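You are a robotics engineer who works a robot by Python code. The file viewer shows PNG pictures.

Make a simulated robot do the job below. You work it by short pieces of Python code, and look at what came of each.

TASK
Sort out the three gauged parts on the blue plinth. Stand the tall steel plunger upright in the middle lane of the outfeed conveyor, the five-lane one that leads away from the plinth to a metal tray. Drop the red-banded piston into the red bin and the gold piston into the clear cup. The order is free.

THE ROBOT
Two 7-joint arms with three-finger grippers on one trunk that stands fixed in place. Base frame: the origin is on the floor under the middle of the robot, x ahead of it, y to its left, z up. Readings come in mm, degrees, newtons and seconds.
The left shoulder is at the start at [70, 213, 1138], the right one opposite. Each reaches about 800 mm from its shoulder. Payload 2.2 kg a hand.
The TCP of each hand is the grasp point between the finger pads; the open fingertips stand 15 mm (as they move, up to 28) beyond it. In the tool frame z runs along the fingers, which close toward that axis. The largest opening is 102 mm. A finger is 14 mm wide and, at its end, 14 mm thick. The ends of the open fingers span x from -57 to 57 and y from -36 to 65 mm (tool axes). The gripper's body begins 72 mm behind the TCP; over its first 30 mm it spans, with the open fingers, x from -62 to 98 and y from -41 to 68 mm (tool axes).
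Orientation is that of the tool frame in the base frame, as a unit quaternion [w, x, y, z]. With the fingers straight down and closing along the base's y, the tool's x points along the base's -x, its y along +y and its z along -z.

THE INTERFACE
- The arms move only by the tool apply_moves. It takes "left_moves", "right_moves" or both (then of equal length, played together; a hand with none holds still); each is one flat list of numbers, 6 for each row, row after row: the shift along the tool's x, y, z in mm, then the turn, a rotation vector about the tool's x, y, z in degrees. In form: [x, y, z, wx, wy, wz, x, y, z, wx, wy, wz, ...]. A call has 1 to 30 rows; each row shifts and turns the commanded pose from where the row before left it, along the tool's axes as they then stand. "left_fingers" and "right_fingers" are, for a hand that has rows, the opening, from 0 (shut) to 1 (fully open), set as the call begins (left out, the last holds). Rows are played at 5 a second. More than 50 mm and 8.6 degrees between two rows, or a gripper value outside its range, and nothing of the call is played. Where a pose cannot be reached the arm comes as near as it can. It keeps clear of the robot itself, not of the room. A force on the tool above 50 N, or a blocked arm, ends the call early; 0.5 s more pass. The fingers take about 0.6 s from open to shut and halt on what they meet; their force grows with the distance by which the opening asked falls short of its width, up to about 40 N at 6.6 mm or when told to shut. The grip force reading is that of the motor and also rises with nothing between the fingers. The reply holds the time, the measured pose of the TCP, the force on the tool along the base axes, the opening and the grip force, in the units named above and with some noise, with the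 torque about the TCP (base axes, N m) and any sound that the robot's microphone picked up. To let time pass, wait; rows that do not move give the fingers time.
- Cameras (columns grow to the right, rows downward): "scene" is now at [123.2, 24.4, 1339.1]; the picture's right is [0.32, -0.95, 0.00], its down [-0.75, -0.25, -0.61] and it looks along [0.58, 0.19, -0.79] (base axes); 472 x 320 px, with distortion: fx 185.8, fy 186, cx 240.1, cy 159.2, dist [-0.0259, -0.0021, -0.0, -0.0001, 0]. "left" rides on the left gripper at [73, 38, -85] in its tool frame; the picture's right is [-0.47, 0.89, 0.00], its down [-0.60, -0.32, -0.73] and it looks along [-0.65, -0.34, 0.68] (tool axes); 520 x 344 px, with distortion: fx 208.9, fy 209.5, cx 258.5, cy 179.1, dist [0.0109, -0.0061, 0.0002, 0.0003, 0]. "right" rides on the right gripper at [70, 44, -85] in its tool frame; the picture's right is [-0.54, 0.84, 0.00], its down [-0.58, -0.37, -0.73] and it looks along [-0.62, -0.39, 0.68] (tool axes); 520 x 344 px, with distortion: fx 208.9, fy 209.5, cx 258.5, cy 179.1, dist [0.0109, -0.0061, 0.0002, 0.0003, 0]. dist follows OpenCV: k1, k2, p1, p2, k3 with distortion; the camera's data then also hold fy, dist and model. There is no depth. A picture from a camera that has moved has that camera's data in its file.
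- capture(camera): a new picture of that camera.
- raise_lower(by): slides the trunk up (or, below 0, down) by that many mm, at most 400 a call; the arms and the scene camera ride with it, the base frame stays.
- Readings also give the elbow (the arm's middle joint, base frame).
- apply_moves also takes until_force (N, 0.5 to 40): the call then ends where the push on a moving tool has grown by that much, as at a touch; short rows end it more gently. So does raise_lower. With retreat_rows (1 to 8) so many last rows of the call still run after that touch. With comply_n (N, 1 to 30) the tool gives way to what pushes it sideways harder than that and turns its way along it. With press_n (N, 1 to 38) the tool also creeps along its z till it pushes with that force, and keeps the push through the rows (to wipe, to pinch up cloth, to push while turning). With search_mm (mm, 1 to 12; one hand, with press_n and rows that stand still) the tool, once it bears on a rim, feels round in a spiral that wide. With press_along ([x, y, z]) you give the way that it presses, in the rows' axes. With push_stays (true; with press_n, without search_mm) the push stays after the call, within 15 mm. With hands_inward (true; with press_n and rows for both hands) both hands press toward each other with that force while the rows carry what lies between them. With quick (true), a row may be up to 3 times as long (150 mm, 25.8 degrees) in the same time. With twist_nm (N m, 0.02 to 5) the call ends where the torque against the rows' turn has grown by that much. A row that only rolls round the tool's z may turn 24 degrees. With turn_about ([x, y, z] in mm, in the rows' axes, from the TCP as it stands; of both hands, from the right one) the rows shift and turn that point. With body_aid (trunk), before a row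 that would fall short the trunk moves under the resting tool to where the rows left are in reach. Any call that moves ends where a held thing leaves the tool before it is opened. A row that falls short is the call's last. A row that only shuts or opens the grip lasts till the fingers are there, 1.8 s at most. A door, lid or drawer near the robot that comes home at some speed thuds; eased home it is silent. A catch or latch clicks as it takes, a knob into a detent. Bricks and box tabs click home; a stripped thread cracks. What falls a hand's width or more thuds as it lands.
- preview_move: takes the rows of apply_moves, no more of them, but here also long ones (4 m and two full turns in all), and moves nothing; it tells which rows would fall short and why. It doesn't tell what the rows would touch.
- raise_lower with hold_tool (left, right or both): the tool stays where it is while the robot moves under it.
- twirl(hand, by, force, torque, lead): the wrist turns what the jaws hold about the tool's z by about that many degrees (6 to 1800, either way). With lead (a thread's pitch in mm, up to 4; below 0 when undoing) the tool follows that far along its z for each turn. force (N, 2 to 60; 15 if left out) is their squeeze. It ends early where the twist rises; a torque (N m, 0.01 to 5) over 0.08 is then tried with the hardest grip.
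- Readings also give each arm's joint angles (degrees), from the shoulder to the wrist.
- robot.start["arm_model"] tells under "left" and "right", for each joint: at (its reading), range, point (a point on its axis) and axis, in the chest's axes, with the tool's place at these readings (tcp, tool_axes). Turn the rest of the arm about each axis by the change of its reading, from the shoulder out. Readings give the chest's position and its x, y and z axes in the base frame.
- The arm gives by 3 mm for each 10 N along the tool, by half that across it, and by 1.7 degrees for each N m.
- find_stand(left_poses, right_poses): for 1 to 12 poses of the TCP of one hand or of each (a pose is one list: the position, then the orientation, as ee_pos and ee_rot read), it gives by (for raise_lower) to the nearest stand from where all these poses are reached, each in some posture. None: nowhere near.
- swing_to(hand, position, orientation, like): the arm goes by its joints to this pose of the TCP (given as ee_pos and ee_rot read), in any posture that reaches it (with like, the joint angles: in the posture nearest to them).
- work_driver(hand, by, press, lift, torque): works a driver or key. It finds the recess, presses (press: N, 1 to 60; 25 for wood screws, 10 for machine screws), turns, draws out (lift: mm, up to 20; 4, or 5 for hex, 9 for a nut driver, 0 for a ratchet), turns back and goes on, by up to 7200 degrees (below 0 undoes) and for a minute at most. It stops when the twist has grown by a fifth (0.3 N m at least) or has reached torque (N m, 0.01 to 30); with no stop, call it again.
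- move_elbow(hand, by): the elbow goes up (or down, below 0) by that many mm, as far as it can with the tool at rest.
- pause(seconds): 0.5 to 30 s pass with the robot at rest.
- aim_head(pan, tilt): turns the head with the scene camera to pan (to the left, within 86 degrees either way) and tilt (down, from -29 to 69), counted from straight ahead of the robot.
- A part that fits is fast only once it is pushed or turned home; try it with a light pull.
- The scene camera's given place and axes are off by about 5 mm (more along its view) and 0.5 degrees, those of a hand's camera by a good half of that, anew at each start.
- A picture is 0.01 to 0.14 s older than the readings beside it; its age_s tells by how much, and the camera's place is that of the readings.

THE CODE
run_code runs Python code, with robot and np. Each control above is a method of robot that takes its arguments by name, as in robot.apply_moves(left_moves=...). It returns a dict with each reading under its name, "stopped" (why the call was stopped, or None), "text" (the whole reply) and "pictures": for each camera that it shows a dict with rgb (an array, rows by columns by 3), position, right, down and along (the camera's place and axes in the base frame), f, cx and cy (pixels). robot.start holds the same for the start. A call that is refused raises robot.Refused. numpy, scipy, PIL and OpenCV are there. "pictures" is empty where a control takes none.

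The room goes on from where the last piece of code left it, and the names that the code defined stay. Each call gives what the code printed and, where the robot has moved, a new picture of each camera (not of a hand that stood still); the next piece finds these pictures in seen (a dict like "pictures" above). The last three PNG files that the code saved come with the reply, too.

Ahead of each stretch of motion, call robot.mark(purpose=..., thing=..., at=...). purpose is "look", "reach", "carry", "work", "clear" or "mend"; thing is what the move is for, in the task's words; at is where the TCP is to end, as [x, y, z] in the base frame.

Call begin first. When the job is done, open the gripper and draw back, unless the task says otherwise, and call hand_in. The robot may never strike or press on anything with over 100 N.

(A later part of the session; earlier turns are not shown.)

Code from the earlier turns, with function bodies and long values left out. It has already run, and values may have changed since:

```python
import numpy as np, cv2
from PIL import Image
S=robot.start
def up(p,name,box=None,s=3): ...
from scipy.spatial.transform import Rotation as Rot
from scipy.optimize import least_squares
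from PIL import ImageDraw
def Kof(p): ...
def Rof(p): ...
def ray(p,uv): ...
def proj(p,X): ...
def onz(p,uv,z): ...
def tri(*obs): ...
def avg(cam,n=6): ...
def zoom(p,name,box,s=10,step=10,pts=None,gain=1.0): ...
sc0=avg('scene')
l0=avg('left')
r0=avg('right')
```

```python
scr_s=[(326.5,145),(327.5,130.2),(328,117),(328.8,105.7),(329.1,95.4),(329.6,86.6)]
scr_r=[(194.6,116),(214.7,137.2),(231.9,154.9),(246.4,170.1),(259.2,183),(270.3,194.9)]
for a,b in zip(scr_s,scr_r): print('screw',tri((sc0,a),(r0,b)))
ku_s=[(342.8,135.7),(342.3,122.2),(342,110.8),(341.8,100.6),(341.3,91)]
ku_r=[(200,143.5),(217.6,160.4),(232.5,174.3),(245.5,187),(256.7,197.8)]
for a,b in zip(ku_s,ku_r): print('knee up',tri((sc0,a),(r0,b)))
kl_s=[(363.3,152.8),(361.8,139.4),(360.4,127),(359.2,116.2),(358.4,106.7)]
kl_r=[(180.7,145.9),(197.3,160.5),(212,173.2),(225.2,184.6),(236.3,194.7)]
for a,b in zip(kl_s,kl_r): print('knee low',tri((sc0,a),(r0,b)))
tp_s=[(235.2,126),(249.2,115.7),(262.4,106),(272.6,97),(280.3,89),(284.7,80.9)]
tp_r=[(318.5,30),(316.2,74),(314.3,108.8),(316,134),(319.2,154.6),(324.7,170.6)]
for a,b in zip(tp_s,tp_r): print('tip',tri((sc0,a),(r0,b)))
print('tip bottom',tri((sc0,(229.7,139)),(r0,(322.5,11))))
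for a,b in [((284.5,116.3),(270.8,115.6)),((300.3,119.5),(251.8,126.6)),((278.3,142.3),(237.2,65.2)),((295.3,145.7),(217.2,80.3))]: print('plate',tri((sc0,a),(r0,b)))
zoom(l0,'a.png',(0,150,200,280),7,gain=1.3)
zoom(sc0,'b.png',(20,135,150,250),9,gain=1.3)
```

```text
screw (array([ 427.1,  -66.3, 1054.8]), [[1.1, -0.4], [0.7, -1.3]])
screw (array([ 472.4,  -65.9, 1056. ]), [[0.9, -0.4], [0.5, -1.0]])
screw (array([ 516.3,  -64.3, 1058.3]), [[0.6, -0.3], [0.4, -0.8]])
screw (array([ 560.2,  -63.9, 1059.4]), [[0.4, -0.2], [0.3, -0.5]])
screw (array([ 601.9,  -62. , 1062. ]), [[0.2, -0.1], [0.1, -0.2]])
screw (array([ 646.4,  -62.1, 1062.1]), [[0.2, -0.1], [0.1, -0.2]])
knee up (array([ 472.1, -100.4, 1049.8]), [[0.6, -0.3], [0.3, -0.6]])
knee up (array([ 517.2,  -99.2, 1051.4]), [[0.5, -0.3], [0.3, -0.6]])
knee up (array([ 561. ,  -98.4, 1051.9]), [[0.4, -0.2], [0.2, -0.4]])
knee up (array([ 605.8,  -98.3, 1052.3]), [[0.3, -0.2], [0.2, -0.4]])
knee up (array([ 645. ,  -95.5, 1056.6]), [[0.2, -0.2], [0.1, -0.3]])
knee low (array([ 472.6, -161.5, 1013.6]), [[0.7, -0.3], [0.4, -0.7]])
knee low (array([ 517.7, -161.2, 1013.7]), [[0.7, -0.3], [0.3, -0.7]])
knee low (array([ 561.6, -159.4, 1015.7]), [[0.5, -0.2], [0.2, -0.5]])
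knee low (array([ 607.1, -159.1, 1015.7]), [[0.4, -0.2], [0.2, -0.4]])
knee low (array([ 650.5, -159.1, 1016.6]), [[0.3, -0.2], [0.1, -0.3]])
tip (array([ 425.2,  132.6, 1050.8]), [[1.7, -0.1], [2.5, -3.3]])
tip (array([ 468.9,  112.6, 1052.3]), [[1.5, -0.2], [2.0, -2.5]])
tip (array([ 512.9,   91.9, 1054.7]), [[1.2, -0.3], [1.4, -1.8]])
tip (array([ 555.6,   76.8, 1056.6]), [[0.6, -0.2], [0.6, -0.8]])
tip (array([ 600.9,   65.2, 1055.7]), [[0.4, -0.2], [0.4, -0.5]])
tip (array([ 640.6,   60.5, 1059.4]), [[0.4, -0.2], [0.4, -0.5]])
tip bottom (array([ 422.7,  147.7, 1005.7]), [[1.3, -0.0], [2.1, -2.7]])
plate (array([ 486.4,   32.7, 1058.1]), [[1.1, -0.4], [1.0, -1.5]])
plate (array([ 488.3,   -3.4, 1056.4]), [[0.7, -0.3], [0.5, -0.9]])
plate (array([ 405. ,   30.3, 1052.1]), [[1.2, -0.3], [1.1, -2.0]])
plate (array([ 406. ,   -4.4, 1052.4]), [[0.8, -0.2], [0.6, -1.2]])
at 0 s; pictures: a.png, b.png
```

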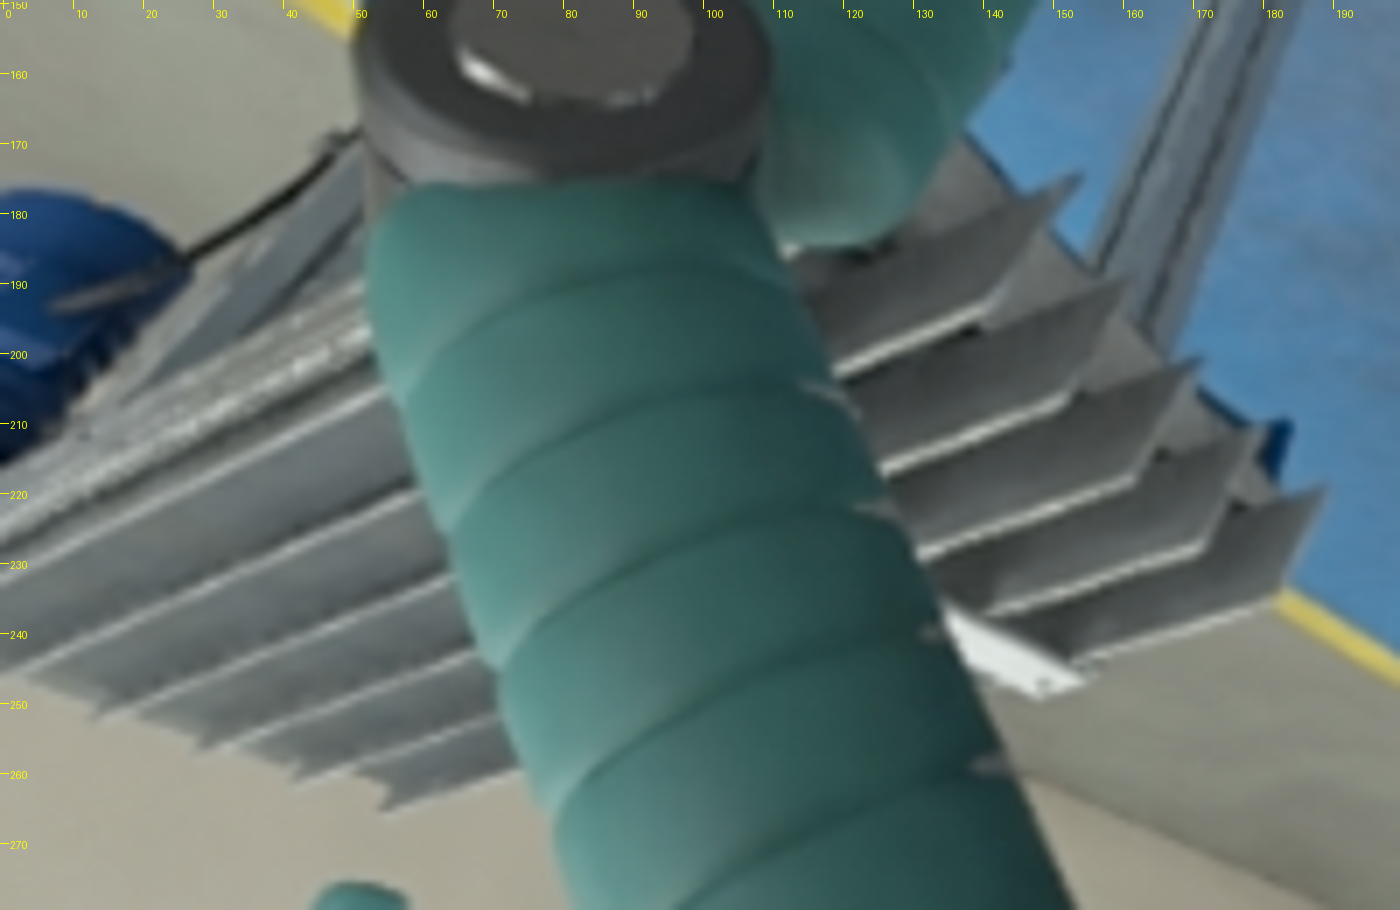

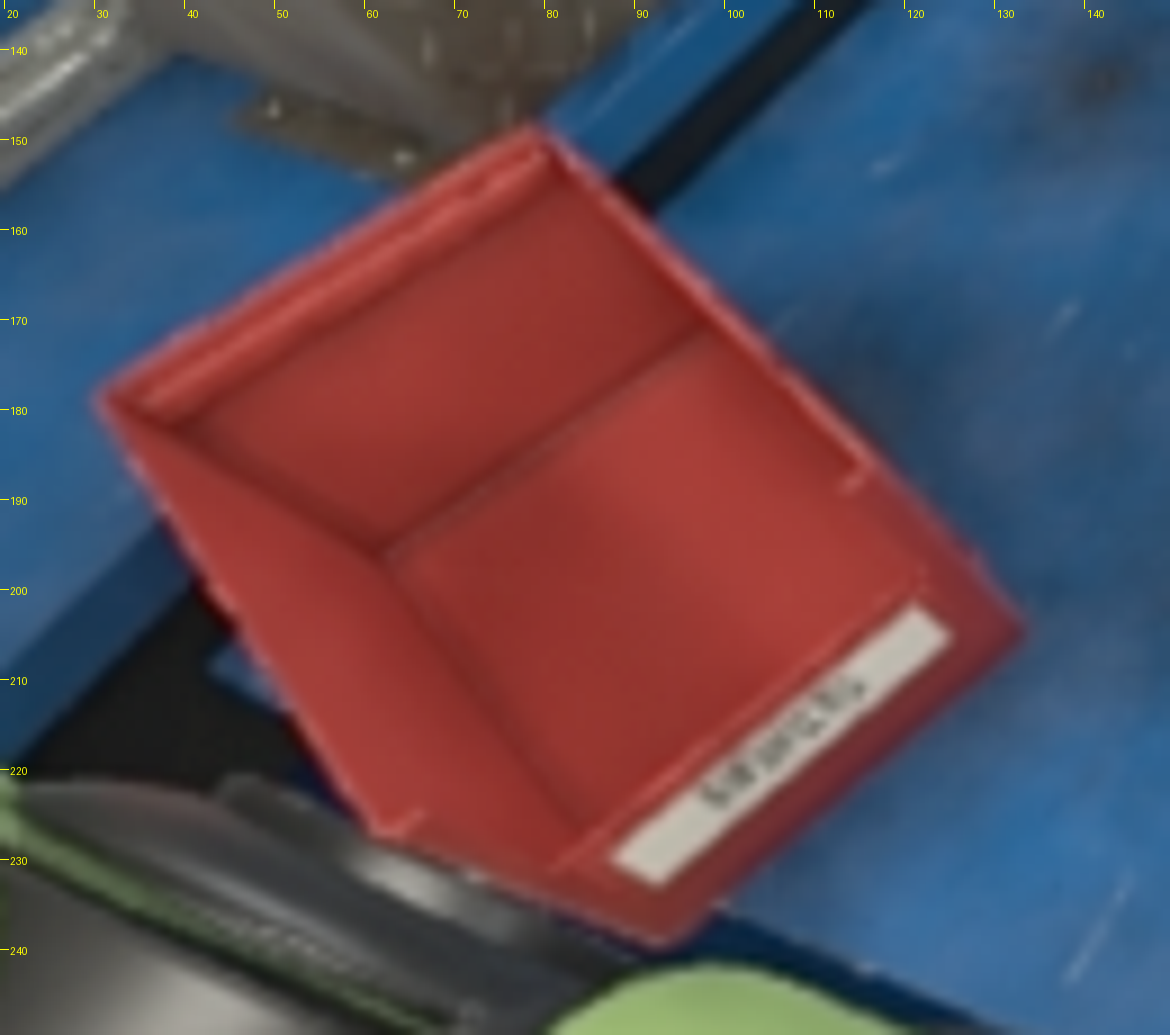

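```python
AM=S['arm_model']
def fk(hand,q,full=False):
    m=AM[hand]; R=np.eye(3); t=np.zeros(3); pts=[]
    for i in range(7):
        a=np.array(m['axis'][i],float);a/=np.linalg.norm(a);p=np.array(m['point'][i],float)
        pts.append(R@p+t)
        Ri=Rot.from_rotvec(a*np.radians(q[i]-m['at'][i])).as_matrix()
        t=R@(p-Ri@p)+t; R=R@Ri
    P=R@np.array(m['tcp'])+t; T=R@np.array(m['tool_axes']).T
    return (P,T,np.array(pts)) if full else (P,T)
q=np.array(AM['left']['at'])
for e in [2,10,15,20,25,30,40,50,74.6,100,144]:
    qq=q.copy();qq[3]=e;P,T,pts=fk('left',qq,True);print(e,np.linalg.norm(pts[5]-pts[1]).round(1))
def quat(R): 
    x,y,z,w=Rot.from_matrix(R).as_quat(); return [float(w),float(x),float(y),float(z)]
def rmat(q): return Rot.from_quat([q[1],q[2],q[3],q[0]]).as_matrix()
R0=np.diag([-1.,1,-1])
def ori(yaw,tilt=0,az=0):
    # yaw about the vertical, then lean the fingers by tilt toward azimuth az
    ax=np.array([np.sin(np.radians(az)),-np.cos(np.radians(az)),0])
    return Rot.from_rotvec(ax*np.radians(tilt)).as_matrix()@Rot.from_euler('z',yaw,degrees=True).as_matrix()@R0
print(ori(0,20,0)[:,2])
for name,P,az in [('plunger',[622,509,845],28),('gold',[566,500,800],30),('red',[590,427,797],22),('lane-200',[538,-200,1070],-41),('lane-120',[538,-120,1070],-35),('lane0',[538,0,1070],-24)]:
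    for tl in [0,5,10,15,20]:
        r=robot.find_stand(left_poses=[P+quat(ori(0,tl,az))])
        print(name,tl,r['text'] if isinstance(r,dict) else r)
```

```text
2 580.8
10 582.7
15 582.5
20 581.1
25 578.7
30 575.1
40 564.7
50 550.0
74.6 496.4
100 417.2
144 235.0
[ 0.34202014  0.         -0.93969262]
plunger 0 by: None
plunger 5 by: None
plunger 10 by: None
plunger 15 by: None
plunger 20 by: -100.0
gold 0 by: None
gold 5 by: None
gold 10 by: -100.0
gold 15 by: -100.0
gold 20 by: -100.0
red 0 by: None
red 5 by: -100.0
red 10 by: -100.0
red 15 by: -100.0
red 20 by: -100.0
lane-200 0 by: None
lane-200 5 by: None
lane-200 10 by: None
lane-200 15 by: None
lane-200 20 by: 100.0
lane-120 0 by: None
lane-120 5 by: None
lane-120 10 by: 100.0
lane-120 15 by: 100.0
lane-120 20 by: 100.0
lane0 0 by: 100.0
lane0 5 by: 100.0
lane0 10 by: 100.0
lane0 15 by: 100.0
lane0 20 by: 100.0
at 0 s; pictures: scene
```

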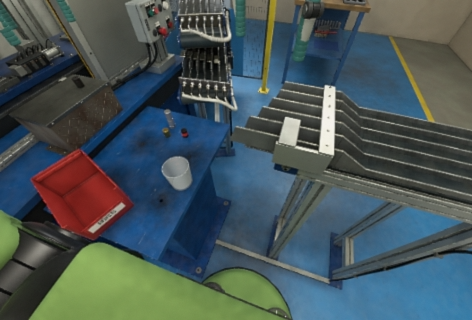

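```python
# bundle adjustment with per-camera mount offsets
def corr(p,d):
    R=Rof(p); q=dict(p); q['position']=np.array(p['position'])+R@d[:3]
    R2=R@Rot.from_rotvec(np.radians(d[3:])).as_matrix(); q['right'],q['down'],q['along']=R2.T; return q
sc0['cam']='scene';l0['cam']='left';r0['cam']='right'
OBS={}
def ob(n,*l): OBS.setdefault(n,[]).extend(l)
ob('ptop',(sc0,(166.8,111)),(l0,(325.5,123.4)))
ob('gtop',(sc0,(164.9,129.7)),(l0,(312.3,97.7)))
ob('rtop',(sc0,(183.4,130.3)),(l0,(289.7,115.8)))
ob('pl_corner',(sc0,(229.3,123.6)),(l0,(261,158.4)),(r0,(383,83)))
ob('pl_hole',(sc0,(161,200.5)),(l0,(207.8,11.5)))
ob('pl_spot',(sc0,(142.3,143.4)),(l0,(331,50.5)))
for i in range(6): ob('scr%d'%i,(sc0,scr_s[i]),(r0,scr_r[i])); ob('tip%d'%i,(sc0,tp_s[i]),(r0,tp_r[i]))
for i in range(5): ob('ku%d'%(i+1),(sc0,ku_s[i]),(r0,ku_r[i])); ob('kl%d'%(i+1),(sc0,kl_s[i]),(r0,kl_r[i]))
for i,uv in enumerate([(140.5,193),(152,206.3),(161.5,217.8),(171,227.5),(181.5,235.5)]): ob('tip%d'%(i+1),(l0,uv))
ob('scr5',(l0,(148.7,247.3)))
for i,(a,b) in enumerate([((284.5,116.3),(270.8,115.6)),((300.3,119.5),(251.8,126.6)),((278.3,142.3),(237.2,65.2)),((295.3,145.7),(217.2,80.3))]): ob('plate%d'%i,(sc0,a),(r0,b))
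CAMS=['scene','left','right']
def BA(groups=('scr','tip','ku','kl','plate','pl_'),verbose=True):
    names=[n for n in OBS if len(OBS[n])>1]
    X0=np.array([tri(*OBS[n])[0] for n in names])
    sig={'scene':[4,4,6,.5,.5,.5],'left':[2.5,2.5,3.5,.3,.3,.3],'right':[2.5,2.5,3.5,.3,.3,.3]}
    def res(v):
        D={c:v[6*i:6*i+6] for i,c in enumerate(CAMS)}; X=v[18:].reshape(-1,3); r=[]; cache={}
        for n,x in zip(names,X):
            for p,uv in OBS[n]:
                if id(p) not in cache:
                    q=corr(p,D[p['cam']]); cache[id(p)]=(q['position'],Rof(q))
                o,R=cache[id(p)]; c=(x-o)@R; a=c[:2]/c[2]; r2=a@a; k=p['dist']
                a2=a*(1+k[0]*r2+k[1]*r2*r2)+np.array([2*k[2]*a[0]*a[1]+k[3]*(r2+2*a[0]**2),k[2]*(r2+2*a[1]**2)+2*k[3]*a[0]*a[1]])
                r+=list((a2*[p['f'],p['fy']]+[p['cx'],p['cy']]-uv)/0.5)
        for c in CAMS: r+=list(D[c]/sig[c])
        for g in groups:
            z=np.array([x[2] for n,x in zip(names,X) if n.startswith(g)])
            if len(z)>1: r+=list((z-z.mean())/0.5)
        return np.array(r)
    s=least_squares(res,np.r_[np.zeros(18),X0.ravel()],loss='soft_l1')
    D={c:s.x[6*i:6*i+6] for i,c in enumerate(CAMS)}; X=dict(zip(names,s.x[18:].reshape(-1,3)))
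    if verbose:
        for c in CAMS: print(c,D[c].round(2))
        for n in names: print(n,X[n].round(1),[np.round(proj(corr(p,D[p['cam']]),X[n])-uv,1).tolist() for p,uv in OBS[n]])
    return D,X
D,X=BA()
C=lambda p:corr(p,D[p['cam']])
zp=X['pl_hole'][2]
for n,uv in [('floor bl',(61.5,196.3)),('floor br',(97.5,170.5)),('front l',(94,240)),('front r',(133.7,204.5))]: print(n,onz(C(sc0),uv,zp).round(0))
for z in [850,870,890]: print(z,[onz(C(sc0),uv,z).round(0) for uv in [(29.5,178.5),(78.7,148),(62,227.5),(116,186)]])
def onx(p,uv,x):
    o,d=ray(p,uv); return o+d*(x-o[0])/d[0]
x0=X['scr0'][0]
print('divider top/bottom',onx(C(sc0),(400,176.5),x0-1.5),onx(C(sc0),(394.5,184),x0-1.5))
```

```text
scene [ 0.61 -4.09  2.69 -0.43  0.42 -0.13]
left [ 1.17 -0.72  3.47  0.24  0.12 -0.15]
right [-2.68 -0.12 -7.51 -0.    0.18  0.44]
ptop [631.6 511.  845.7] [[-0.0, 0.1], [0.0, 0.0]]
gtop [573.8 501.3 794.9] [[0.1, -0.1], [-0.0, -0.1]]
rtop [597.8 427.8 791.7] [[0.0, -0.0], [-0.0, -0.0]]
pl_corner [726.5 268.3 761.1] [[0.4, 0.7], [-0.3, -0.2], [0.8, 0.2]]
pl_hole [299.8 357.2 761.1] [[0.0, 0.0], [0.0, 0.0]]
pl_spot [498.5 576.8 761.1] [[-0.1, 0.0], [-0.0, 0.0]]
scr0 [ 421.8  -64.8 1061.3] [[0.2, -0.2], [0.1, -0.2]]
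tip0 [ 422.7  131.8 1053.4] [[0.1, -0.0], [0.0, -0.0]]
scr1 [ 467.4  -65.1 1061.3] [[0.2, -0.2], [0.0, -0.2]]
tip1 [ 467.3  111.6 1053.6] [[0.3, -0.1], [-0.1, -0.1], [0.4, -0.2]]
scr2 [ 512.8  -64.6 1061.3] [[0.1, -0.0], [0.1, -0.1]]
tip2 [ 514.    91.4 1053.2] [[0.1, -0.1], [0.3, -0.1], [-0.5, 0.4]]
scr3 [ 557.8  -64.9 1061.3] [[0.0, -0.0], [0.0, -0.0]]
tip3 [ 558.6   76.3 1053.4] [[-0.4, 0.1], [-0.1, 0.2], [-0.1, 0.1]]
scr4 [ 602.6  -64.2 1061.4] [[-0.1, 0.2], [0.0, 0.1]]
tip4 [ 603.8   64.3 1053.5] [[-0.4, -0.2], [-0.4, 0.0], [0.2, -0.0]]
scr5 [ 648.   -64.5 1061.3] [[0.0, -0.0], [-0.0, -0.0], [0.0, -0.0]]
tip5 [ 649.1   59.  1053.5] [[-0.1, 0.0], [-0.2, -0.0], [0.2, -0.1]]
ku1 [ 466.8  -99.  1055.3] [[-0.1, 0.1], [-0.1, 0.1]]
kl1 [ 467.2 -159.3 1019.6] [[-0.1, 0.2], [0.0, 0.1]]
ku2 [ 512.8  -98.8 1055.3] [[0.0, 0.0], [0.0, -0.0]]
kl2 [ 512.1 -159.3 1019.6] [[0.0, -0.0], [-0.0, -0.0]]
ku3 [ 557.1  -98.5 1055.3] [[-0.1, -0.1], [-0.1, 0.0]]
kl3 [ 557.3 -159.  1019.6] [[-0.0, 0.1], [0.0, 0.0]]
ku4 [ 602.4  -98.8 1055.3] [[0.0, -0.2], [-0.1, -0.1]]
kl4 [ 602.7 -158.9 1019.6] [[-0.1, -0.1], [-0.1, 0.0]]
ku5 [ 646.9  -98.5 1055.4] [[0.2, 0.1], [0.2, -0.1]]
kl5 [ 647.  -159.6 1019.6] [[-0.0, -0.1], [-0.1, -0.0]]
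plate0 [ 485.3   31.4 1058.3] [[0.3, 0.2], [0.2, -0.1]]
plate1 [ 485.7   -4.2 1058.3] [[-0.1, 0.2], [-0.0, 0.1]]
plate2 [ 400.6   30.4 1058.2] [[-0.1, -0.3], [-0.1, -0.0]]
plate3 [ 401.3   -3.6 1058.2] [[-0.5, 0.1], [-0.2, 0.2]]
floor bl [200. 695. 761.]
floor br [327. 654. 761.]
front l [124. 478. 761.]
front r [258. 436. 761.]
850 [array([200., 747., 850.]), array([351., 695., 850.]), array([121., 514., 850.]), array([270., 461., 850.])]
870 [array([197., 717., 870.]), array([342., 668., 870.]), array([121., 494., 870.]), array([264., 444., 870.])]
890 [array([194., 688., 890.]), array([333., 640., 890.]), array([121., 474., 890.]), array([259., 426., 890.])]
divider top/bottom [ 420.33049991 -226.40151001 1024.05660985] [ 420.33049991 -232.54663645  996.84973986]
at 0 s; pictures: none, as the robot has not moved
```

```python
from scipy.spatial.transform import Slerp
from scipy.interpolate import CubicSpline, PchipInterpolator
last=S
def pose(h,r=None):
    r=r or last; return np.array(r[h+'_ee_pos'],float),rmat(r[h+'_ee_rot'])
def rows_from(P0,R0_,poses):
    out=[];P,R=np.array(P0,float),R0_
    for Pn,Rn in poses:
        Pn=np.array(Pn,float)
        out+=list(R.T@(Pn-P))+list(np.degrees(Rot.from_matrix(R.T@Rn).as_rotvec())); P,R=Pn,Rn
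    return [float(round(x,3)) for x in out]
def lin(P0,Ra,P1,Rb,n):
    sl=Slerp([0,1],Rot.from_matrix([Ra,Rb])); P0=np.array(P0,float);P1=np.array(P1,float)
    return [(P0+(P1-P0)*t,sl(t).as_matrix()) for t in np.arange(1,n+1)/n]
P,R=pose('left')
for tl in [10,15,20,25]:
    ps=[([560,428,950],ori(0,tl,22)),([598,428,798],ori(0,tl,22))]
    print(tl,robot.preview_move(left_moves=rows_from(P,R,ps))['text'])
```

```text
10 left hand would fall short: row 2 (row 2: joint 1, 2 at its end (1 is at the shoulder); short by 58.0 mm and 0.0 degrees; another posture of the arm reaches the last pose; with body_aid the robot looks for a place from which the rows are in reach)
15 left hand would fall short: row 2 (row 2: joint 1, 2 at its end (1 is at the shoulder); short by 41.0 mm and 0.0 degrees; another posture of the arm reaches the last pose; with body_aid the robot looks for a place from which the rows are in reach)
20 left hand would fall short: row 2 (row 2: joint 1, 2 at its end (1 is at the shoulder); short by 31.0 mm and 0.0 degrees; another posture of the arm reaches the last pose; with body_aid the robot looks for a place from which the rows are in reach)
25 left hand would fall short: row 2 (row 2: joint 1, 2 at its end (1 is at the shoulder); short by 22.0 mm and 0.0 degrees; another posture of the arm reaches the last pose; with body_aid the robot looks for a place from which the rows are in reach)
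at 0 s; pictures: scene
```

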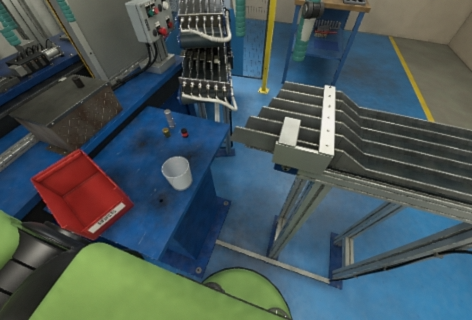

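```python
def ik(hand,P,R,q0,ch=1138.,w=0.02,elbow_z=None):
    rg=np.array(AM[hand]['range']); P=np.array(P,float)-[1.2,-0.2,ch]; q0=np.clip(np.array(q0,float),rg[:,0]+.01,rg[:,1]-.01)
    def res(q):
        p,T,pts=fk(hand,q,True)
        r=np.r_[p-P,200*Rot.from_matrix(R.T@T).as_rotvec(),w*(q-q0)]
        if elbow_z is not None: r=np.r_[r,0.05*(pts[3][2]+ch-elbow_z)]
        return r
    s=least_squares(res,q0,bounds=(rg[:,0],rg[:,1]))
    p,T,pts=fk(hand,s.x,True)
    return s.x,np.linalg.norm(s.fun[:6]),pts[3]+[1.2,-0.2,ch],pts[5]+[1.2,-0.2,ch]
def pinch(az,phi): return ori(az-90,90-phi,az)
np.set_printoptions(suppress=True,linewidth=160)
keys={'red':([598,428,798],ori(0,20,22)),'gold':([574,501,798],ori(0,20,30)),'bin':([228,566,850],ori(0,0,30)),'cup':([387,328,860],ori(0,0,30)),
 'plunger':([625,507,840],pinch(28,42)),'mid':([540,150,1170],pinch(-5,42)),'place':([530,-215,1075],pinch(-40,42))}
for n,(P_,R_) in keys.items():
    for ez in [900,1000,1100,1200,1300]:
        q,e,el,wr=ik('left',P_,R_,[70,40,-40,50,0,0,0],elbow_z=ez,w=0.003)
        if e<2: print(n,ez,q.round(0),round(e,1),el.round(0),wr.round(0))
```

```text
red 900 [ 40.  15.  17.  67.   0. -89. -22.] 0.1 [278. 298. 934.] [530. 401. 999.]
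red 1000 [ 47.  45. -39.  67.  47. -76.   9.] 0.0 [ 251.  414. 1000.] [530. 401. 999.]
red 1100 [  81.   53. -104.   67.   79.  -53.   22.] 0.0 [ 272.  437. 1100.] [530. 401. 999.]
red 1200 [ 102.   43. -147.   67.  106.  -35.   21.] 0.1 [ 303.  407. 1162.] [530. 401. 999.]
red 1300 [ 102.   43. -147.   67.  106.  -35.   21.] 0.3 [ 303.  407. 1162.] [530. 401. 999.]
gold 900 [ 40.  20.  22.  63.   0. -87. -30.] 0.2 [272. 328. 943.] [511. 464. 999.]
gold 1000 [ 43.  48. -30.  63.  45. -75.  -2.] 0.0 [ 233.  429. 1000.] [511. 464. 999.]
gold 1100 [  80.   58. -103.   63.   81.  -52.   11.] 0.0 [ 250.  455. 1100.] [511. 465. 999.]
gold 1200 [ 101.   49. -147.   63.  109.  -36.    9.] 0.1 [ 280.  432. 1154.] [511. 464. 999.]
gold 1300 [ 101.   49. -147.   63.  109.  -36.    9.] 0.3 [ 280.  432. 1154.] [511. 464. 999.]
bin 900 [ 152.  134. -125.  107.   55. -115.  -22.] 0.2 [ -3. 447. 960.] [ 228.  566. 1063.]
bin 1000 [ 140.  128. -124.  107.   65. -106.  -16.] 0.0 [ -25.  465. 1000.] [ 228.  566. 1063.]
bin 1100 [ 104.  118. -111.  107.   81.  -83.   -9.] 0.0 [ -40.  492. 1100.] [ 228.  566. 1063.]
bin 1200 [ 53. 115. -84. 107.  97. -60.  -9.] 0.0 [  -7.  499. 1200.] [ 228.  566. 1063.]
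bin 1300 [ -9. 128. -57. 107. 141. -28. -34.] 0.0 [ 114.  466. 1299.] [ 228.  566. 1064.]
cup 900 [  18.   52.  -12.  120.   62. -115.   33.] 0.3 [157. 448. 968.] [ 387.  328. 1073.]
cup 1000 [  22.   60.  -20.  120.   68. -108.   37.] 0.0 [ 157.  469. 1000.] [ 387.  328. 1073.]
cup 1100 [ 64.  75. -73. 120.  80. -86.  43.] 0.0 [ 166.  498. 1100.] [ 387.  328. 1073.]
cup 1200 [ 126.   67. -147.  120.   91.  -64.   45.] 0.0 [ 191.  485. 1196.] [ 387.  328. 1074.]
cup 1300 [ 126.   67. -147.  120.   91.  -64.   45.] 0.3 [ 191.  485. 1196.] [ 387.  328. 1074.]
plunger 900 [ 32.  16.  23.  76.   0. -63. -89.] 0.0 [245. 308. 909.] [485. 432. 983.]
plunger 1000 [ 37.  54. -37.  76.  28. -53. -42.] 0.0 [ 206.  447. 1000.] [485. 432. 983.]
plunger 1100 [  79.   62. -105.   76.   38.  -39.  -13.] 0.0 [ 233.  466. 1100.] [485. 432. 983.]
plunger 1200 [ 103.   53. -147.   76.   38.  -28.   12.] 0.1 [ 267.  443. 1159.] [485. 432. 983.]
plunger 1300 [ 103.   53. -147.   76.   38.  -28.   12.] 0.2 [ 267.  443. 1159.] [485. 432. 983.]
mid 900 [  77.   29.  -35.  115.   47. -115.  -44.] 1.1 [ 342.  343. 1100.] [ 382.  165. 1312.]
mid 1000 [  77.   29.  -35.  115.   48. -115.  -43.] 0.5 [ 342.  343. 1101.] [ 382.  164. 1312.]
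mid 1100 [  77.   29.  -36.  115.   48. -115.  -43.] 0.0 [ 342.  343. 1102.] [ 382.  164. 1313.]
mid 1200 [103.  45. -70. 115.  67. -92. -28.] 0.0 [ 297.  405. 1200.] [ 382.  164. 1313.]
mid 1300 [ 136.   44. -111.  115.   80.  -67.  -21.] 0.0 [ 241.  405. 1300.] [ 382.  164. 1313.]
place 900 [ 62. -23. -41.  82.  18. -92. -69.] 0.6 [ 321.   78. 1032.] [ 408. -112. 1217.]
place 1000 [ 63. -23. -41.  82.  18. -92. -69.] 0.1 [ 321.   78. 1032.] [ 408. -113. 1218.]
place 1100 [ 80. -10. -63.  82.  42. -81. -50.] 0.0 [ 362.  137. 1100.] [ 408. -113. 1218.]
place 1200 [102.  -4. -88.  82.  64. -61. -34.] 0.0 [ 363.  163. 1200.] [ 408. -113. 1218.]
place 1300 [ 126.   -9. -116.   82.   87.  -36.  -25.] 0.0 [ 316.  138. 1300.] [ 408. -113. 1218.]
at 0 s; pictures: none, as the robot has not moved
```

```python
Rr=ori(0,18,22); Pr=np.array([598,428,800.]); Ppre=Pr-Rr[:,2]*105
qs=np.array(S['left_joint angles'])
for ez in [1100,1150,1200]:
    q,e,el,wr=ik('left',Ppre,Rr,[70,40,-40,50,0,0,0],elbow_z=ez,w=0.003)
    print(ez,Ppre.round(0),q.round(0),e)
    for t in np.linspace(0,1,9):
        p,T,pts=fk('left',qs+(q-qs)*t,True); o=np.array([1.2,-.2,1138])
        print('  ',(p+o).round(0),T[:,2].round(2),(pts[3]+o).round(0),(pts[5]+o).round(0))
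```

```text
1100 [568. 416. 900.] [ 74.  61. -74.  83.  70. -78.  22.] 0.00021731927428529548
   [ 349.  456. 1256.] [ 0.  0. -1.] [ 104.  440. 1336.] [ 349.  456. 1470.]
   [ 334.  523. 1210.] [ 0.06 -0.03 -1.  ] [  78.  470. 1299.] [ 322.  529. 1423.]
   [ 328.  569. 1147.] [ 0.09 -0.05 -0.99] [  65.  493. 1255.] [ 309.  581. 1359.]
   [ 337.  591. 1077.] [ 0.1  -0.07 -0.99] [  67.  508. 1208.] [ 316.  607. 1288.]
   [ 363.  589. 1009.] [ 0.1  -0.08 -0.99] [  83.  515. 1165.] [ 342.  606. 1221.]
   [404. 565. 953.] [ 0.1  -0.07 -0.99] [ 112.  513. 1130.] [ 382.  580. 1165.]
   [455. 525. 914.] [ 0.13 -0.03 -0.99] [ 150.  504. 1106.] [ 428.  531. 1126.]
   [512. 474. 897.] [ 0.19  0.04 -0.98] [ 193.  487. 1096.] [ 472.  466. 1106.]
   [568. 416. 900.] [ 0.29  0.12 -0.95] [ 237.  464. 1100.] [ 507.  391. 1103.]
1150 [568. 416. 900.] [  97.   61. -107.   83.   81.  -67.   25.] 0.00019632214996685818
   [ 349.  456. 1256.] [ 0.  0. -1.] [ 104.  440. 1336.] [ 349.  456. 1470.]
   [ 330.  529. 1205.] [ 0.08 -0.05 -1.  ] [  70.  471. 1297.] [ 313.  540. 1418.]
   [ 323.  575. 1133.] [ 0.12 -0.1  -0.99] [  55.  494. 1250.] [ 298.  596. 1344.]
   [ 336.  590. 1054.] [ 0.13 -0.15 -0.98] [  58.  509. 1201.] [ 307.  621. 1263.]
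   [368. 576. 981.] [ 0.13 -0.17 -0.98] [  80.  515. 1159.] [ 340.  613. 1190.]
   [415. 542. 927.] [ 0.13 -0.16 -0.98] [ 115.  513. 1130.] [ 388.  576. 1135.]
   [468. 496. 895.] [ 0.14 -0.11 -0.98] [ 158.  503. 1118.] [ 437.  519. 1105.]
   [520. 451. 887.] [ 0.19 -0.01 -0.98] [ 202.  486. 1125.] [ 479.  453. 1096.]
   [568. 416. 900.] [ 0.29  0.12 -0.95] [ 241.  464. 1150.] [ 507.  391. 1103.]
1200 [568. 416. 900.] [ 115.   55. -136.   83.   94.  -55.   26.] 0.0003164461353869416
   [ 349.  456. 1256.] [ 0.  0. -1.] [ 104.  440. 1336.] [ 349.  456. 1470.]
   [ 328.  533. 1196.] [ 0.09 -0.09 -0.99] [  65.  474. 1292.] [ 308.  552. 1408.]
   [ 325.  574. 1111.] [ 0.15 -0.18 -0.97] [  50.  498. 1238.] [ 293.  612. 1318.]
   [ 347.  575. 1020.] [ 0.17 -0.25 -0.95] [  59.  512. 1185.] [ 311.  629. 1224.]
   [389. 542. 944.] [ 0.16 -0.3  -0.94] [  90.  515. 1144.] [ 355.  605. 1145.]
   [440. 492. 894.] [ 0.14 -0.29 -0.95] [ 135.  509. 1124.] [ 410.  553. 1096.]
   [489. 443. 871.] [ 0.15 -0.21 -0.97] [ 183.  494. 1127.] [ 458.  487. 1077.]
   [532. 413. 872.] [ 0.19 -0.07 -0.98] [ 224.  474. 1154.] [ 491.  428. 1081.]
   [568. 416. 900.] [ 0.29  0.12 -0.95] [ 251.  449. 1200.] [ 507.  391. 1103.]
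at 0 s; pictures: none, as the robot has not moved
```

```python
print('box corner',tri((C(sc0),(108,85)),(C(l0),(451.5,99.5))))
Rr=ori(0,10,22); Pr=np.array([598,428,800.]); Ppre=Pr-Rr[:,2]*122
q,e,el,wr=ik('left',Ppre,Rr,[70,40,-40,50,0,0,0],elbow_z=1110,w=0.003)
print(Ppre.round(0),q.round(0),e)
path=np.array([fk('left',qs+(q-qs)*t)[0]+[1.2,-.2,1138] for t in np.linspace(0,1,9)]);print(path.round(0))
assert path[:,2].min()>900
robot.mark(purpose='reach',thing='red-banded piston',at=[float(x) for x in Ppre])
last=robot.swing_to(hand='left',position=[float(x) for x in Ppre],orientation=quat(Rr),like=[float(x) for x in q])
print(last['text'])
l1=avg('left');l1['cam']='left'
up(l1,'a.png')
```

```text
box corner (array([618.4, 741.9, 937.4]), [[0.8, -1.6], [0.1, -3.8]])
[578. 420. 920.] [ 79.  54. -74.  69.  76. -87.  13.] 0.00020894271810715427
[[ 349.  456. 1256.]
 [ 330.  527. 1212.]
 [ 323.  573. 1148.]
 [ 333.  593. 1075.]
 [ 362.  587. 1006.]
 [ 407.  560.  951.]
 [ 461.  519.  917.]
 [ 520.  470.  906.]
 [ 578.  420.  920.]]
time_s: 3.6
left_ee_pos: [578.9, 419.4, 919.4]
left_ee_rot: [0.08, 0.001, 0.996, 0.031]
left_wrist_force: [0.7, -0.1, -0.3]
left_torque: [0.01, -0.01, 0.0]
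left_finger_gap: 99.9
left_gripper_force: 0.0
left_joint angles: [77.2, 53.5, -68.8, 68.4, 73.4, -88.9, 12.3]
left_elbow: [270.7, 439.9, 1103.2]
right_ee_pos: [409.7, 58.4, 1256.6]
right_ee_rot: [0.0, 0.0, 1.0, 0.001]
right_wrist_force: [0.3, -0.2, 0.0]
right_torque: [0.02, 0.0, 0.0]
right_finger_gap: 99.4
right_gripper_force: 0.0
right_joint angles: [131.5, -5.4, -83.5, 51.1, -56.4, 115.5, -113.2]
right_elbow: [290.1, -156.0, 1333.0]
trunk travel left (down, up): [-675.0, 265.0]
chest position: [0.3, 0.0, 1136.0]
chest axes: [[1.0, 0.0, -0.0001], [0.0, 1.0, 0.0], [0.0001, 0.0, 1.0]]
head pan, tilt: [18.4, 52.1]
at 4 s; pictures: scene, left, a.png
```

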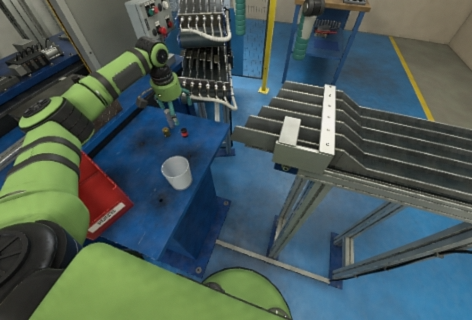

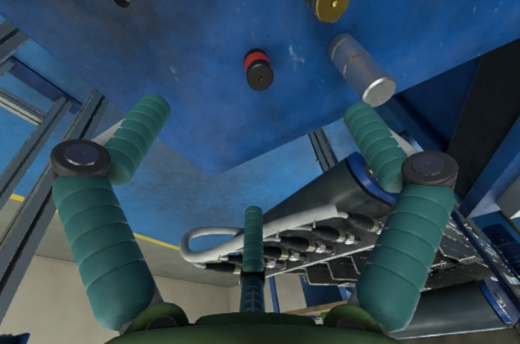

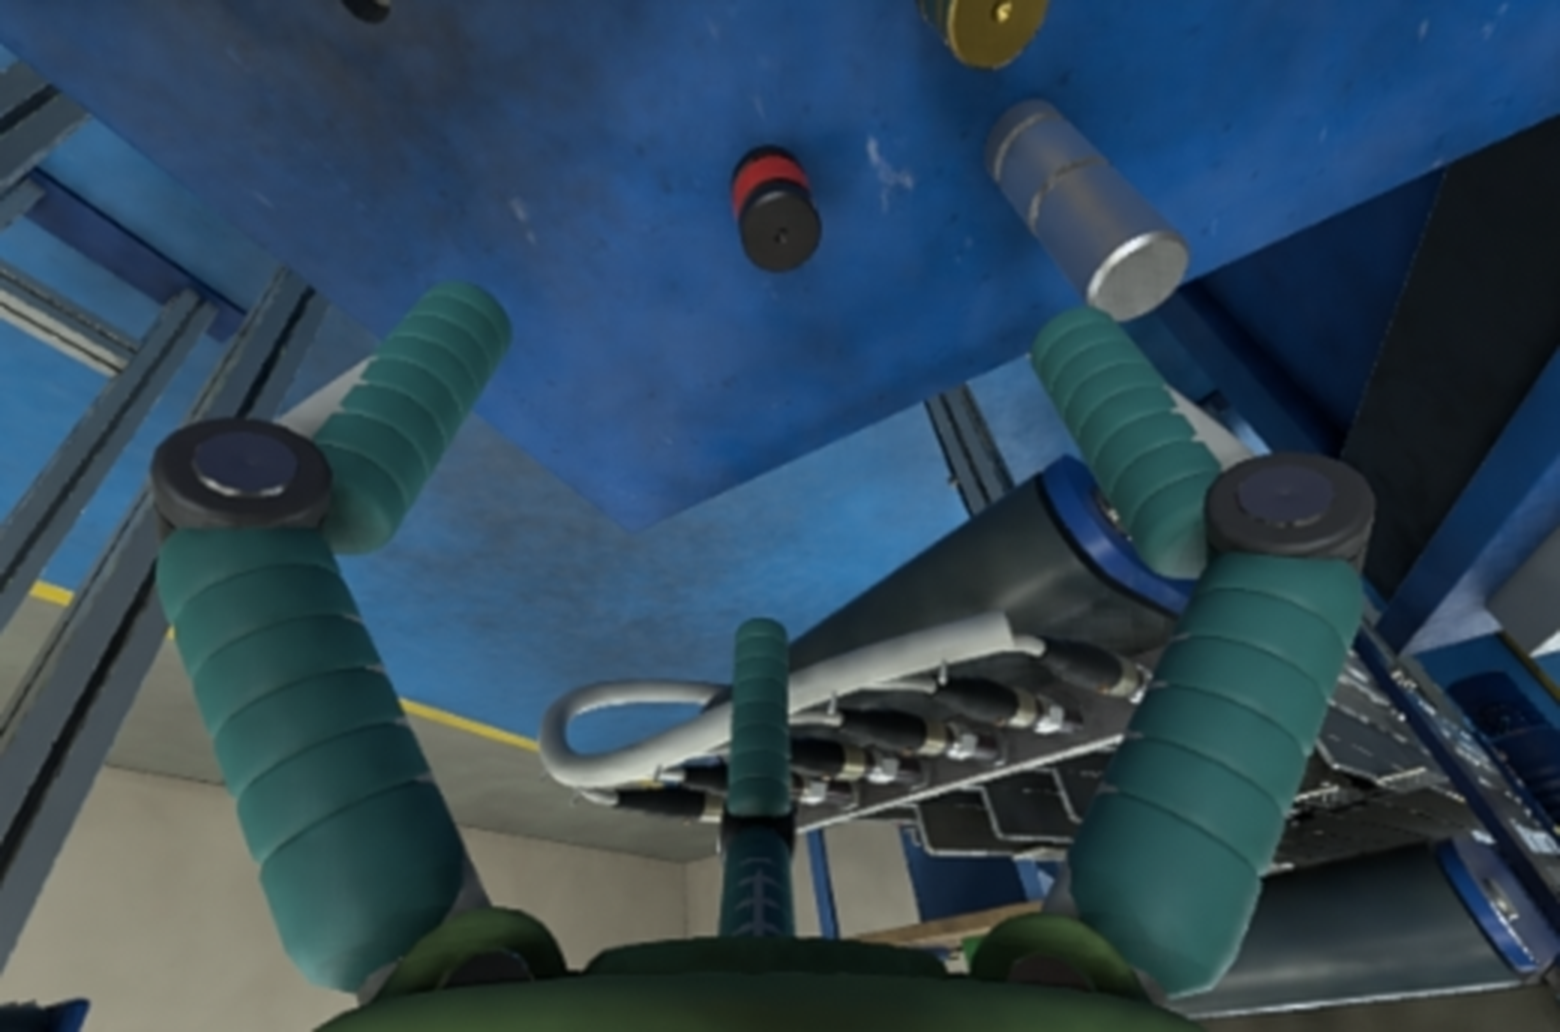

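```python
sc1=avg('scene');sc1['cam']='scene'
zoom(l1,'a.png',(230,0,410,120),8,gain=1.3)
zoom(l1,'b.png',(100,60,380,240),5,gain=1.2)
zoom(sc1,'c.png',(125,35,235,150),10,gain=1.2)
for n in ['rtop','gtop','ptop','pl_corner']: print(n,proj(C(l1),X[n]))
```

```text
rtop [256.4249224   76.29997337]
gtop [326.10056893   3.06418618]
ptop [372.14298762  92.54290605]
pl_corner [208.20071284 177.01244077]
at 4 s; pictures: a.png, b.png, c.png
```

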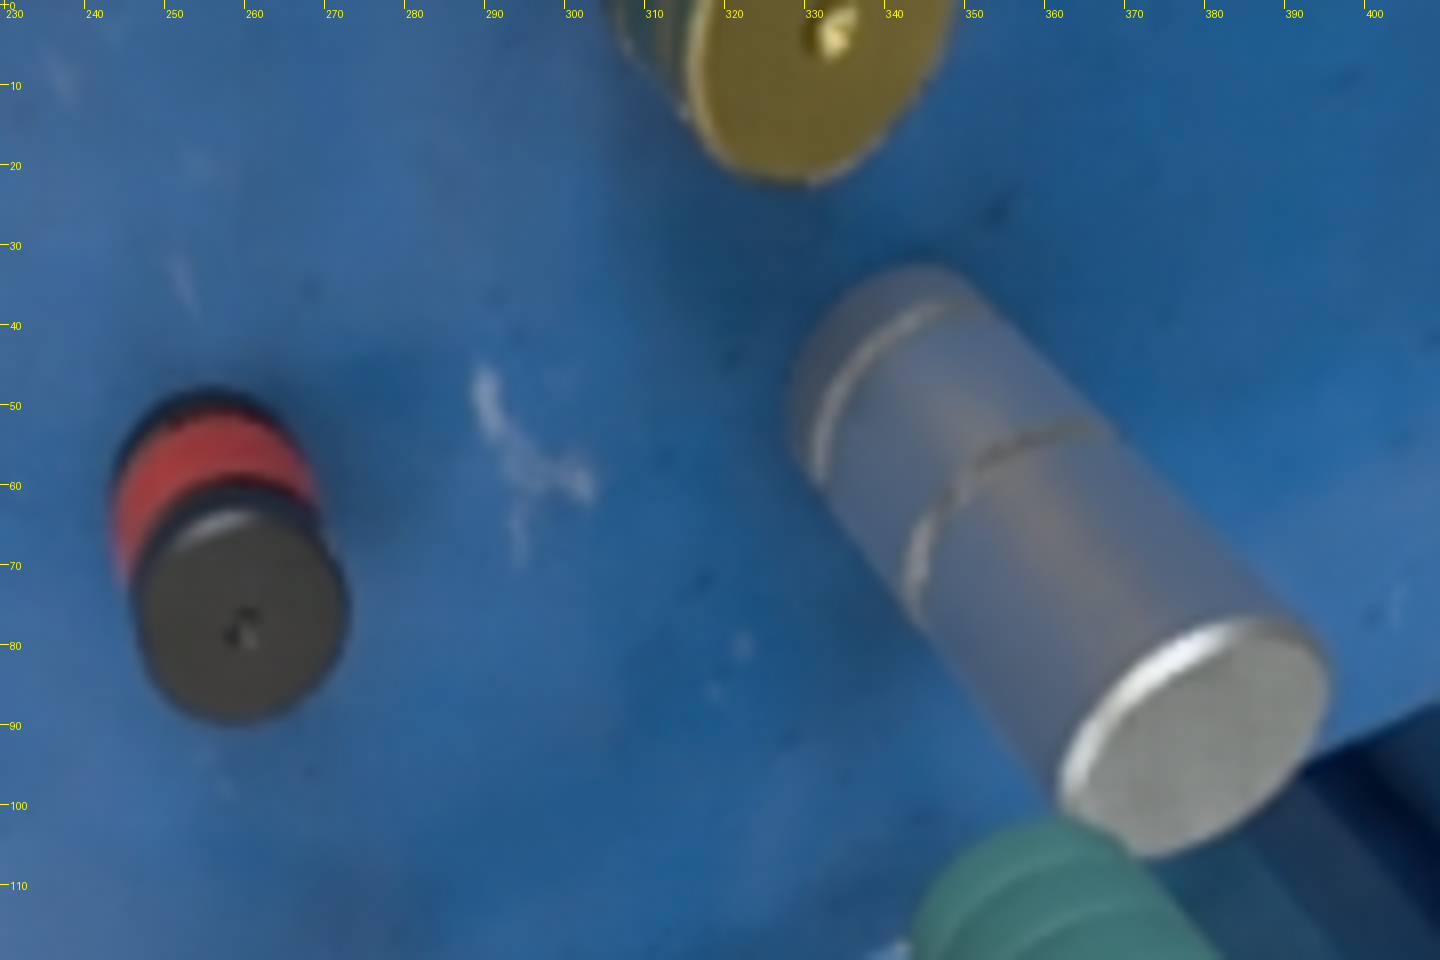

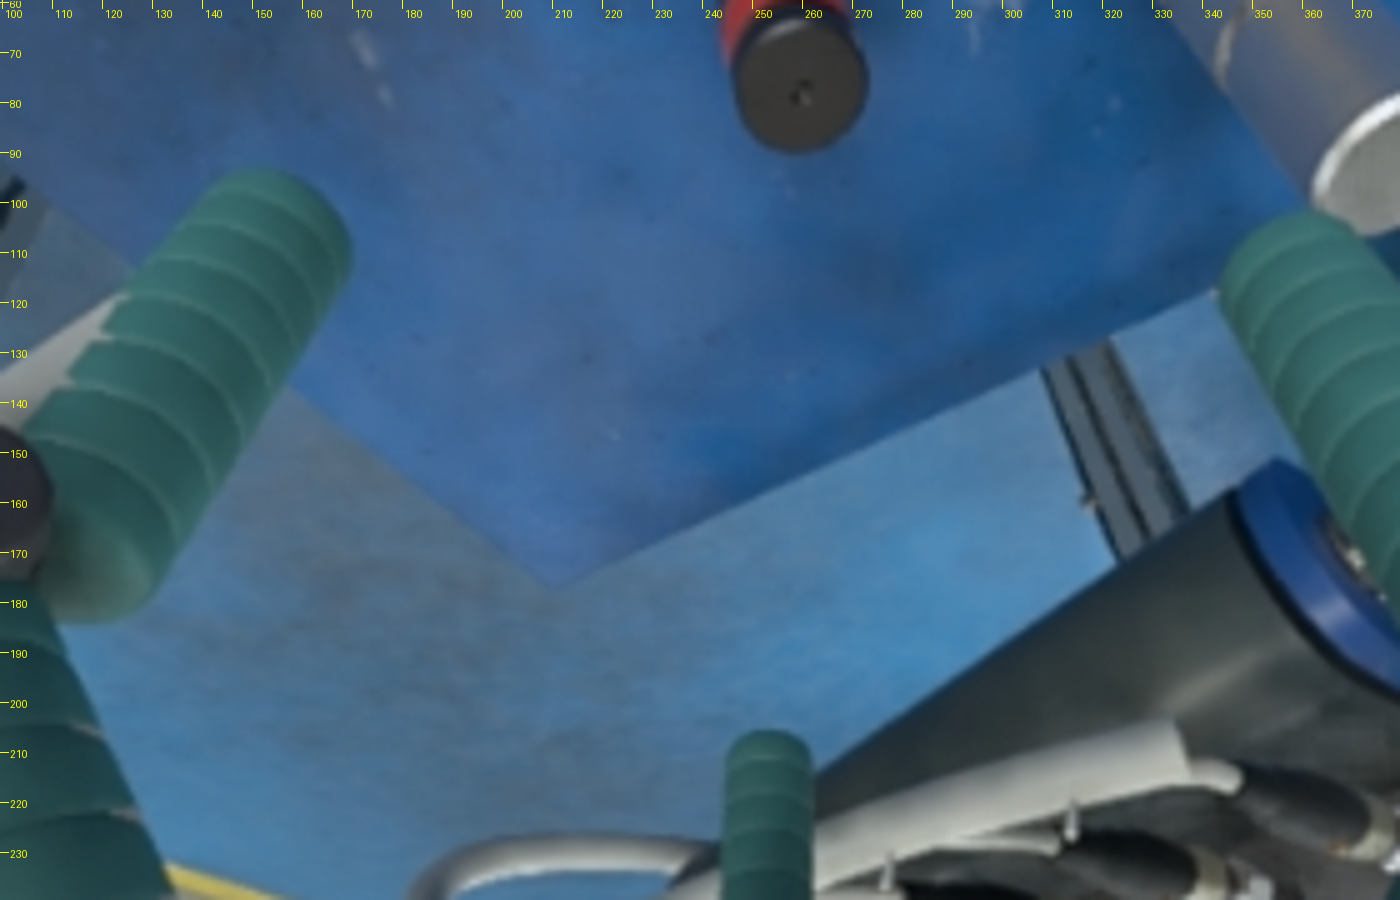

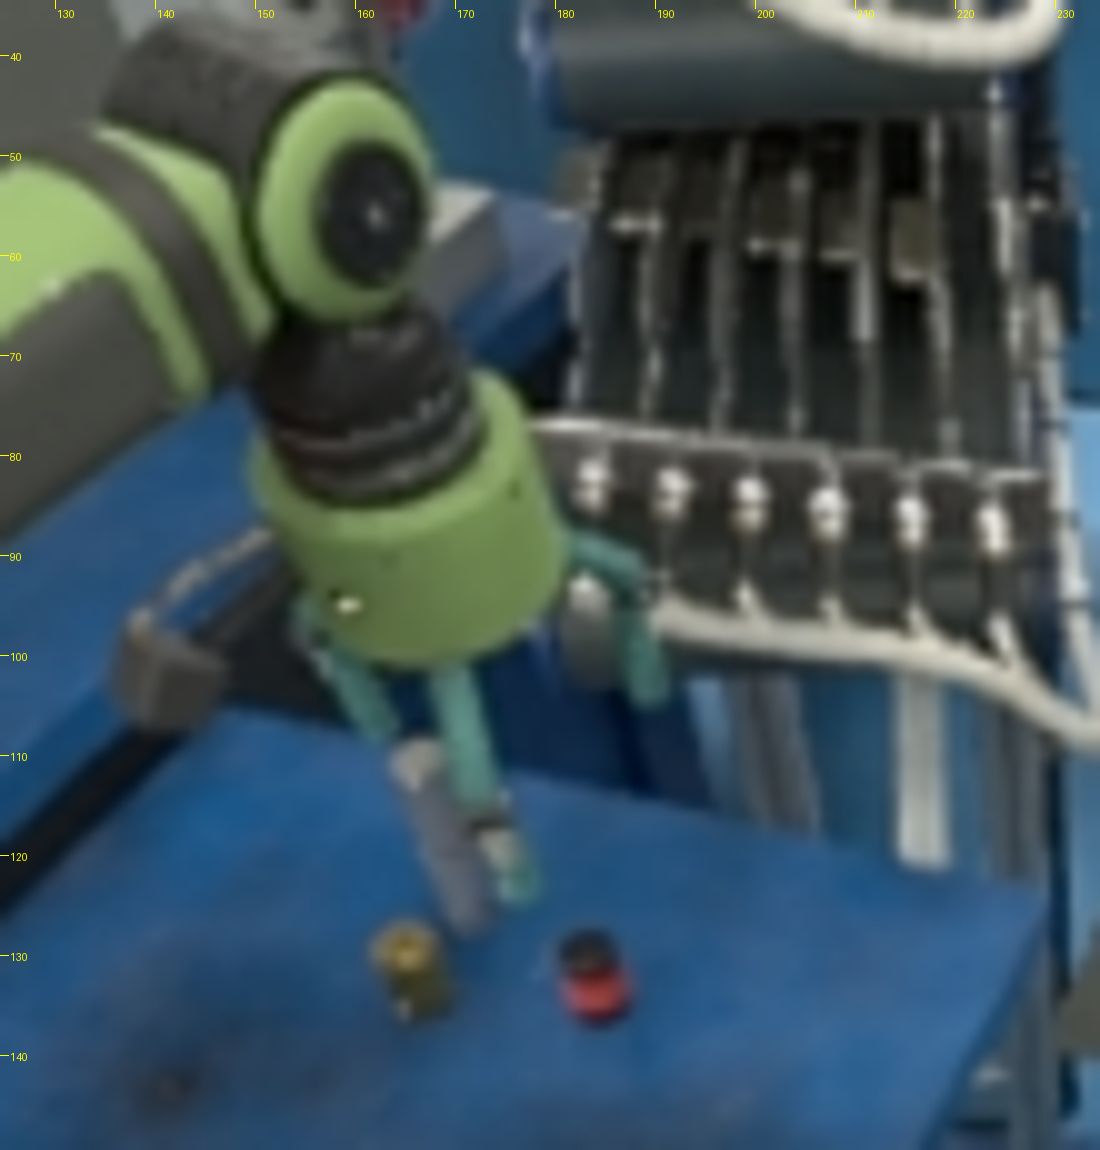

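```python
ob('rtop',(l1,(259.9,77.6)));ob('gtop',(l1,(333.4,3.2)));ob('ptop',(l1,(379.3,92.6)));ob('pl_corner',(l1,(210.3,177.8)))
ob('pl_scr',(l0,(301.3,107.5)),(l1,(290.3,49.0)))
ob('pl_scr2',(l0,(305.3,110.7)),(l1,(301.8,59.6)))
ob('pl_scr3',(l0,(259.8,112)),(l1,(172.3,69.3)))
D,X=BA(verbose=False)
print({c:D[c].round(2) for c in D})
for n in X:
    if n[:3] in('pl_','rto','gto','pto') or n in('kl2','kl3','scr2','scr3'): print(n,X[n].round(1),[np.round(proj(C(p),X[n])-uv,1).tolist() for p,uv in OBS[n]])
def circ(c,r,n=24): 
    t=np.linspace(0,2*np.pi,n,endpoint=False); return np.array(c)+np.c_[r*np.cos(t),r*np.sin(t),0*t]
zp=X['pl_hole'][2]
pts=[]
for n,r in [('rtop',12),('gtop',13),('ptop',12)]:
    pts+=[circ(X[n],r),circ([X[n][0],X[n][1],zp],r)]
zoom(l1,'a.png',(230,0,410,120),8,gain=1.3,pts=proj(C(l1),np.vstack(pts)))
# finger model overlay
def toolpts(h,r,pts_t):
    P,R=pose(h,r); return P+np.array(pts_t)@R.T
rho=99.9/2+7
fp=[]
for a in [90,-30,210]:
    for z in [-25,-15,-5,5,15]:
        fp.append(circ([rho*np.cos(np.radians(a)),rho*np.sin(np.radians(a)),z],7,16))
zoom(l1,'b.png',(80,80,440,290),4,gain=1.2,pts=proj(C(l1),toolpts('left',last,np.vstack(fp))))
```

```text
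{'scene': array([-0.45, -5.33,  4.37, -0.18,  0.12, -0.14]), 'left': array([-0.37, -0.25,  2.19,  0.19,  0.58, -0.14]), 'right': array([-1.11, -0.28, -8.52,  0.02,  0.59,  0.56])}
ptop [628.8 514.4 852.7] [[-0.3, 0.1], [0.2, -0.0], [-0.1, 0.0]]
gtop [573.9 505.4 800.5] [[0.1, -0.2], [0.5, 0.2], [-0.1, -0.1]]
rtop [597.3 431.  798.1] [[0.1, -0.2], [-0.0, 0.4], [0.0, -0.1]]
pl_corner [726.  274.5 767. ] [[0.3, 0.5], [-0.0, -0.1], [1.0, 0.2], [-0.1, 0.0]]
pl_hole [300.9 360.  767.1] [[0.0, -0.1], [-0.0, -0.0]]
pl_spot [497.5 579.2 767.1] [[-0.0, 0.2], [0.0, 0.1]]
scr2 [ 513.7  -59.9 1062.7] [[0.1, -0.0], [0.1, -0.1]]
scr3 [ 558.7  -60.  1062.7] [[0.0, 0.0], [0.0, -0.0]]
kl2 [ 513.4 -153.9 1020.7] [[-0.0, -0.1], [-0.0, -0.0]]
kl3 [ 558.5 -153.5 1020.7] [[-0.0, 0.1], [0.0, 0.0]]
pl_scr [603.9 467.5 767.1] [[-0.2, -0.3], [0.1, 0.1]]
pl_scr2 [619.9 474.9 767.1] [[-0.1, -0.1], [0.0, 0.0]]
pl_scr3 [560.2 353.7 767.1] [[-0.1, -0.5], [0.0, 0.1]]
at 4 s; pictures: a.png, b.png
```

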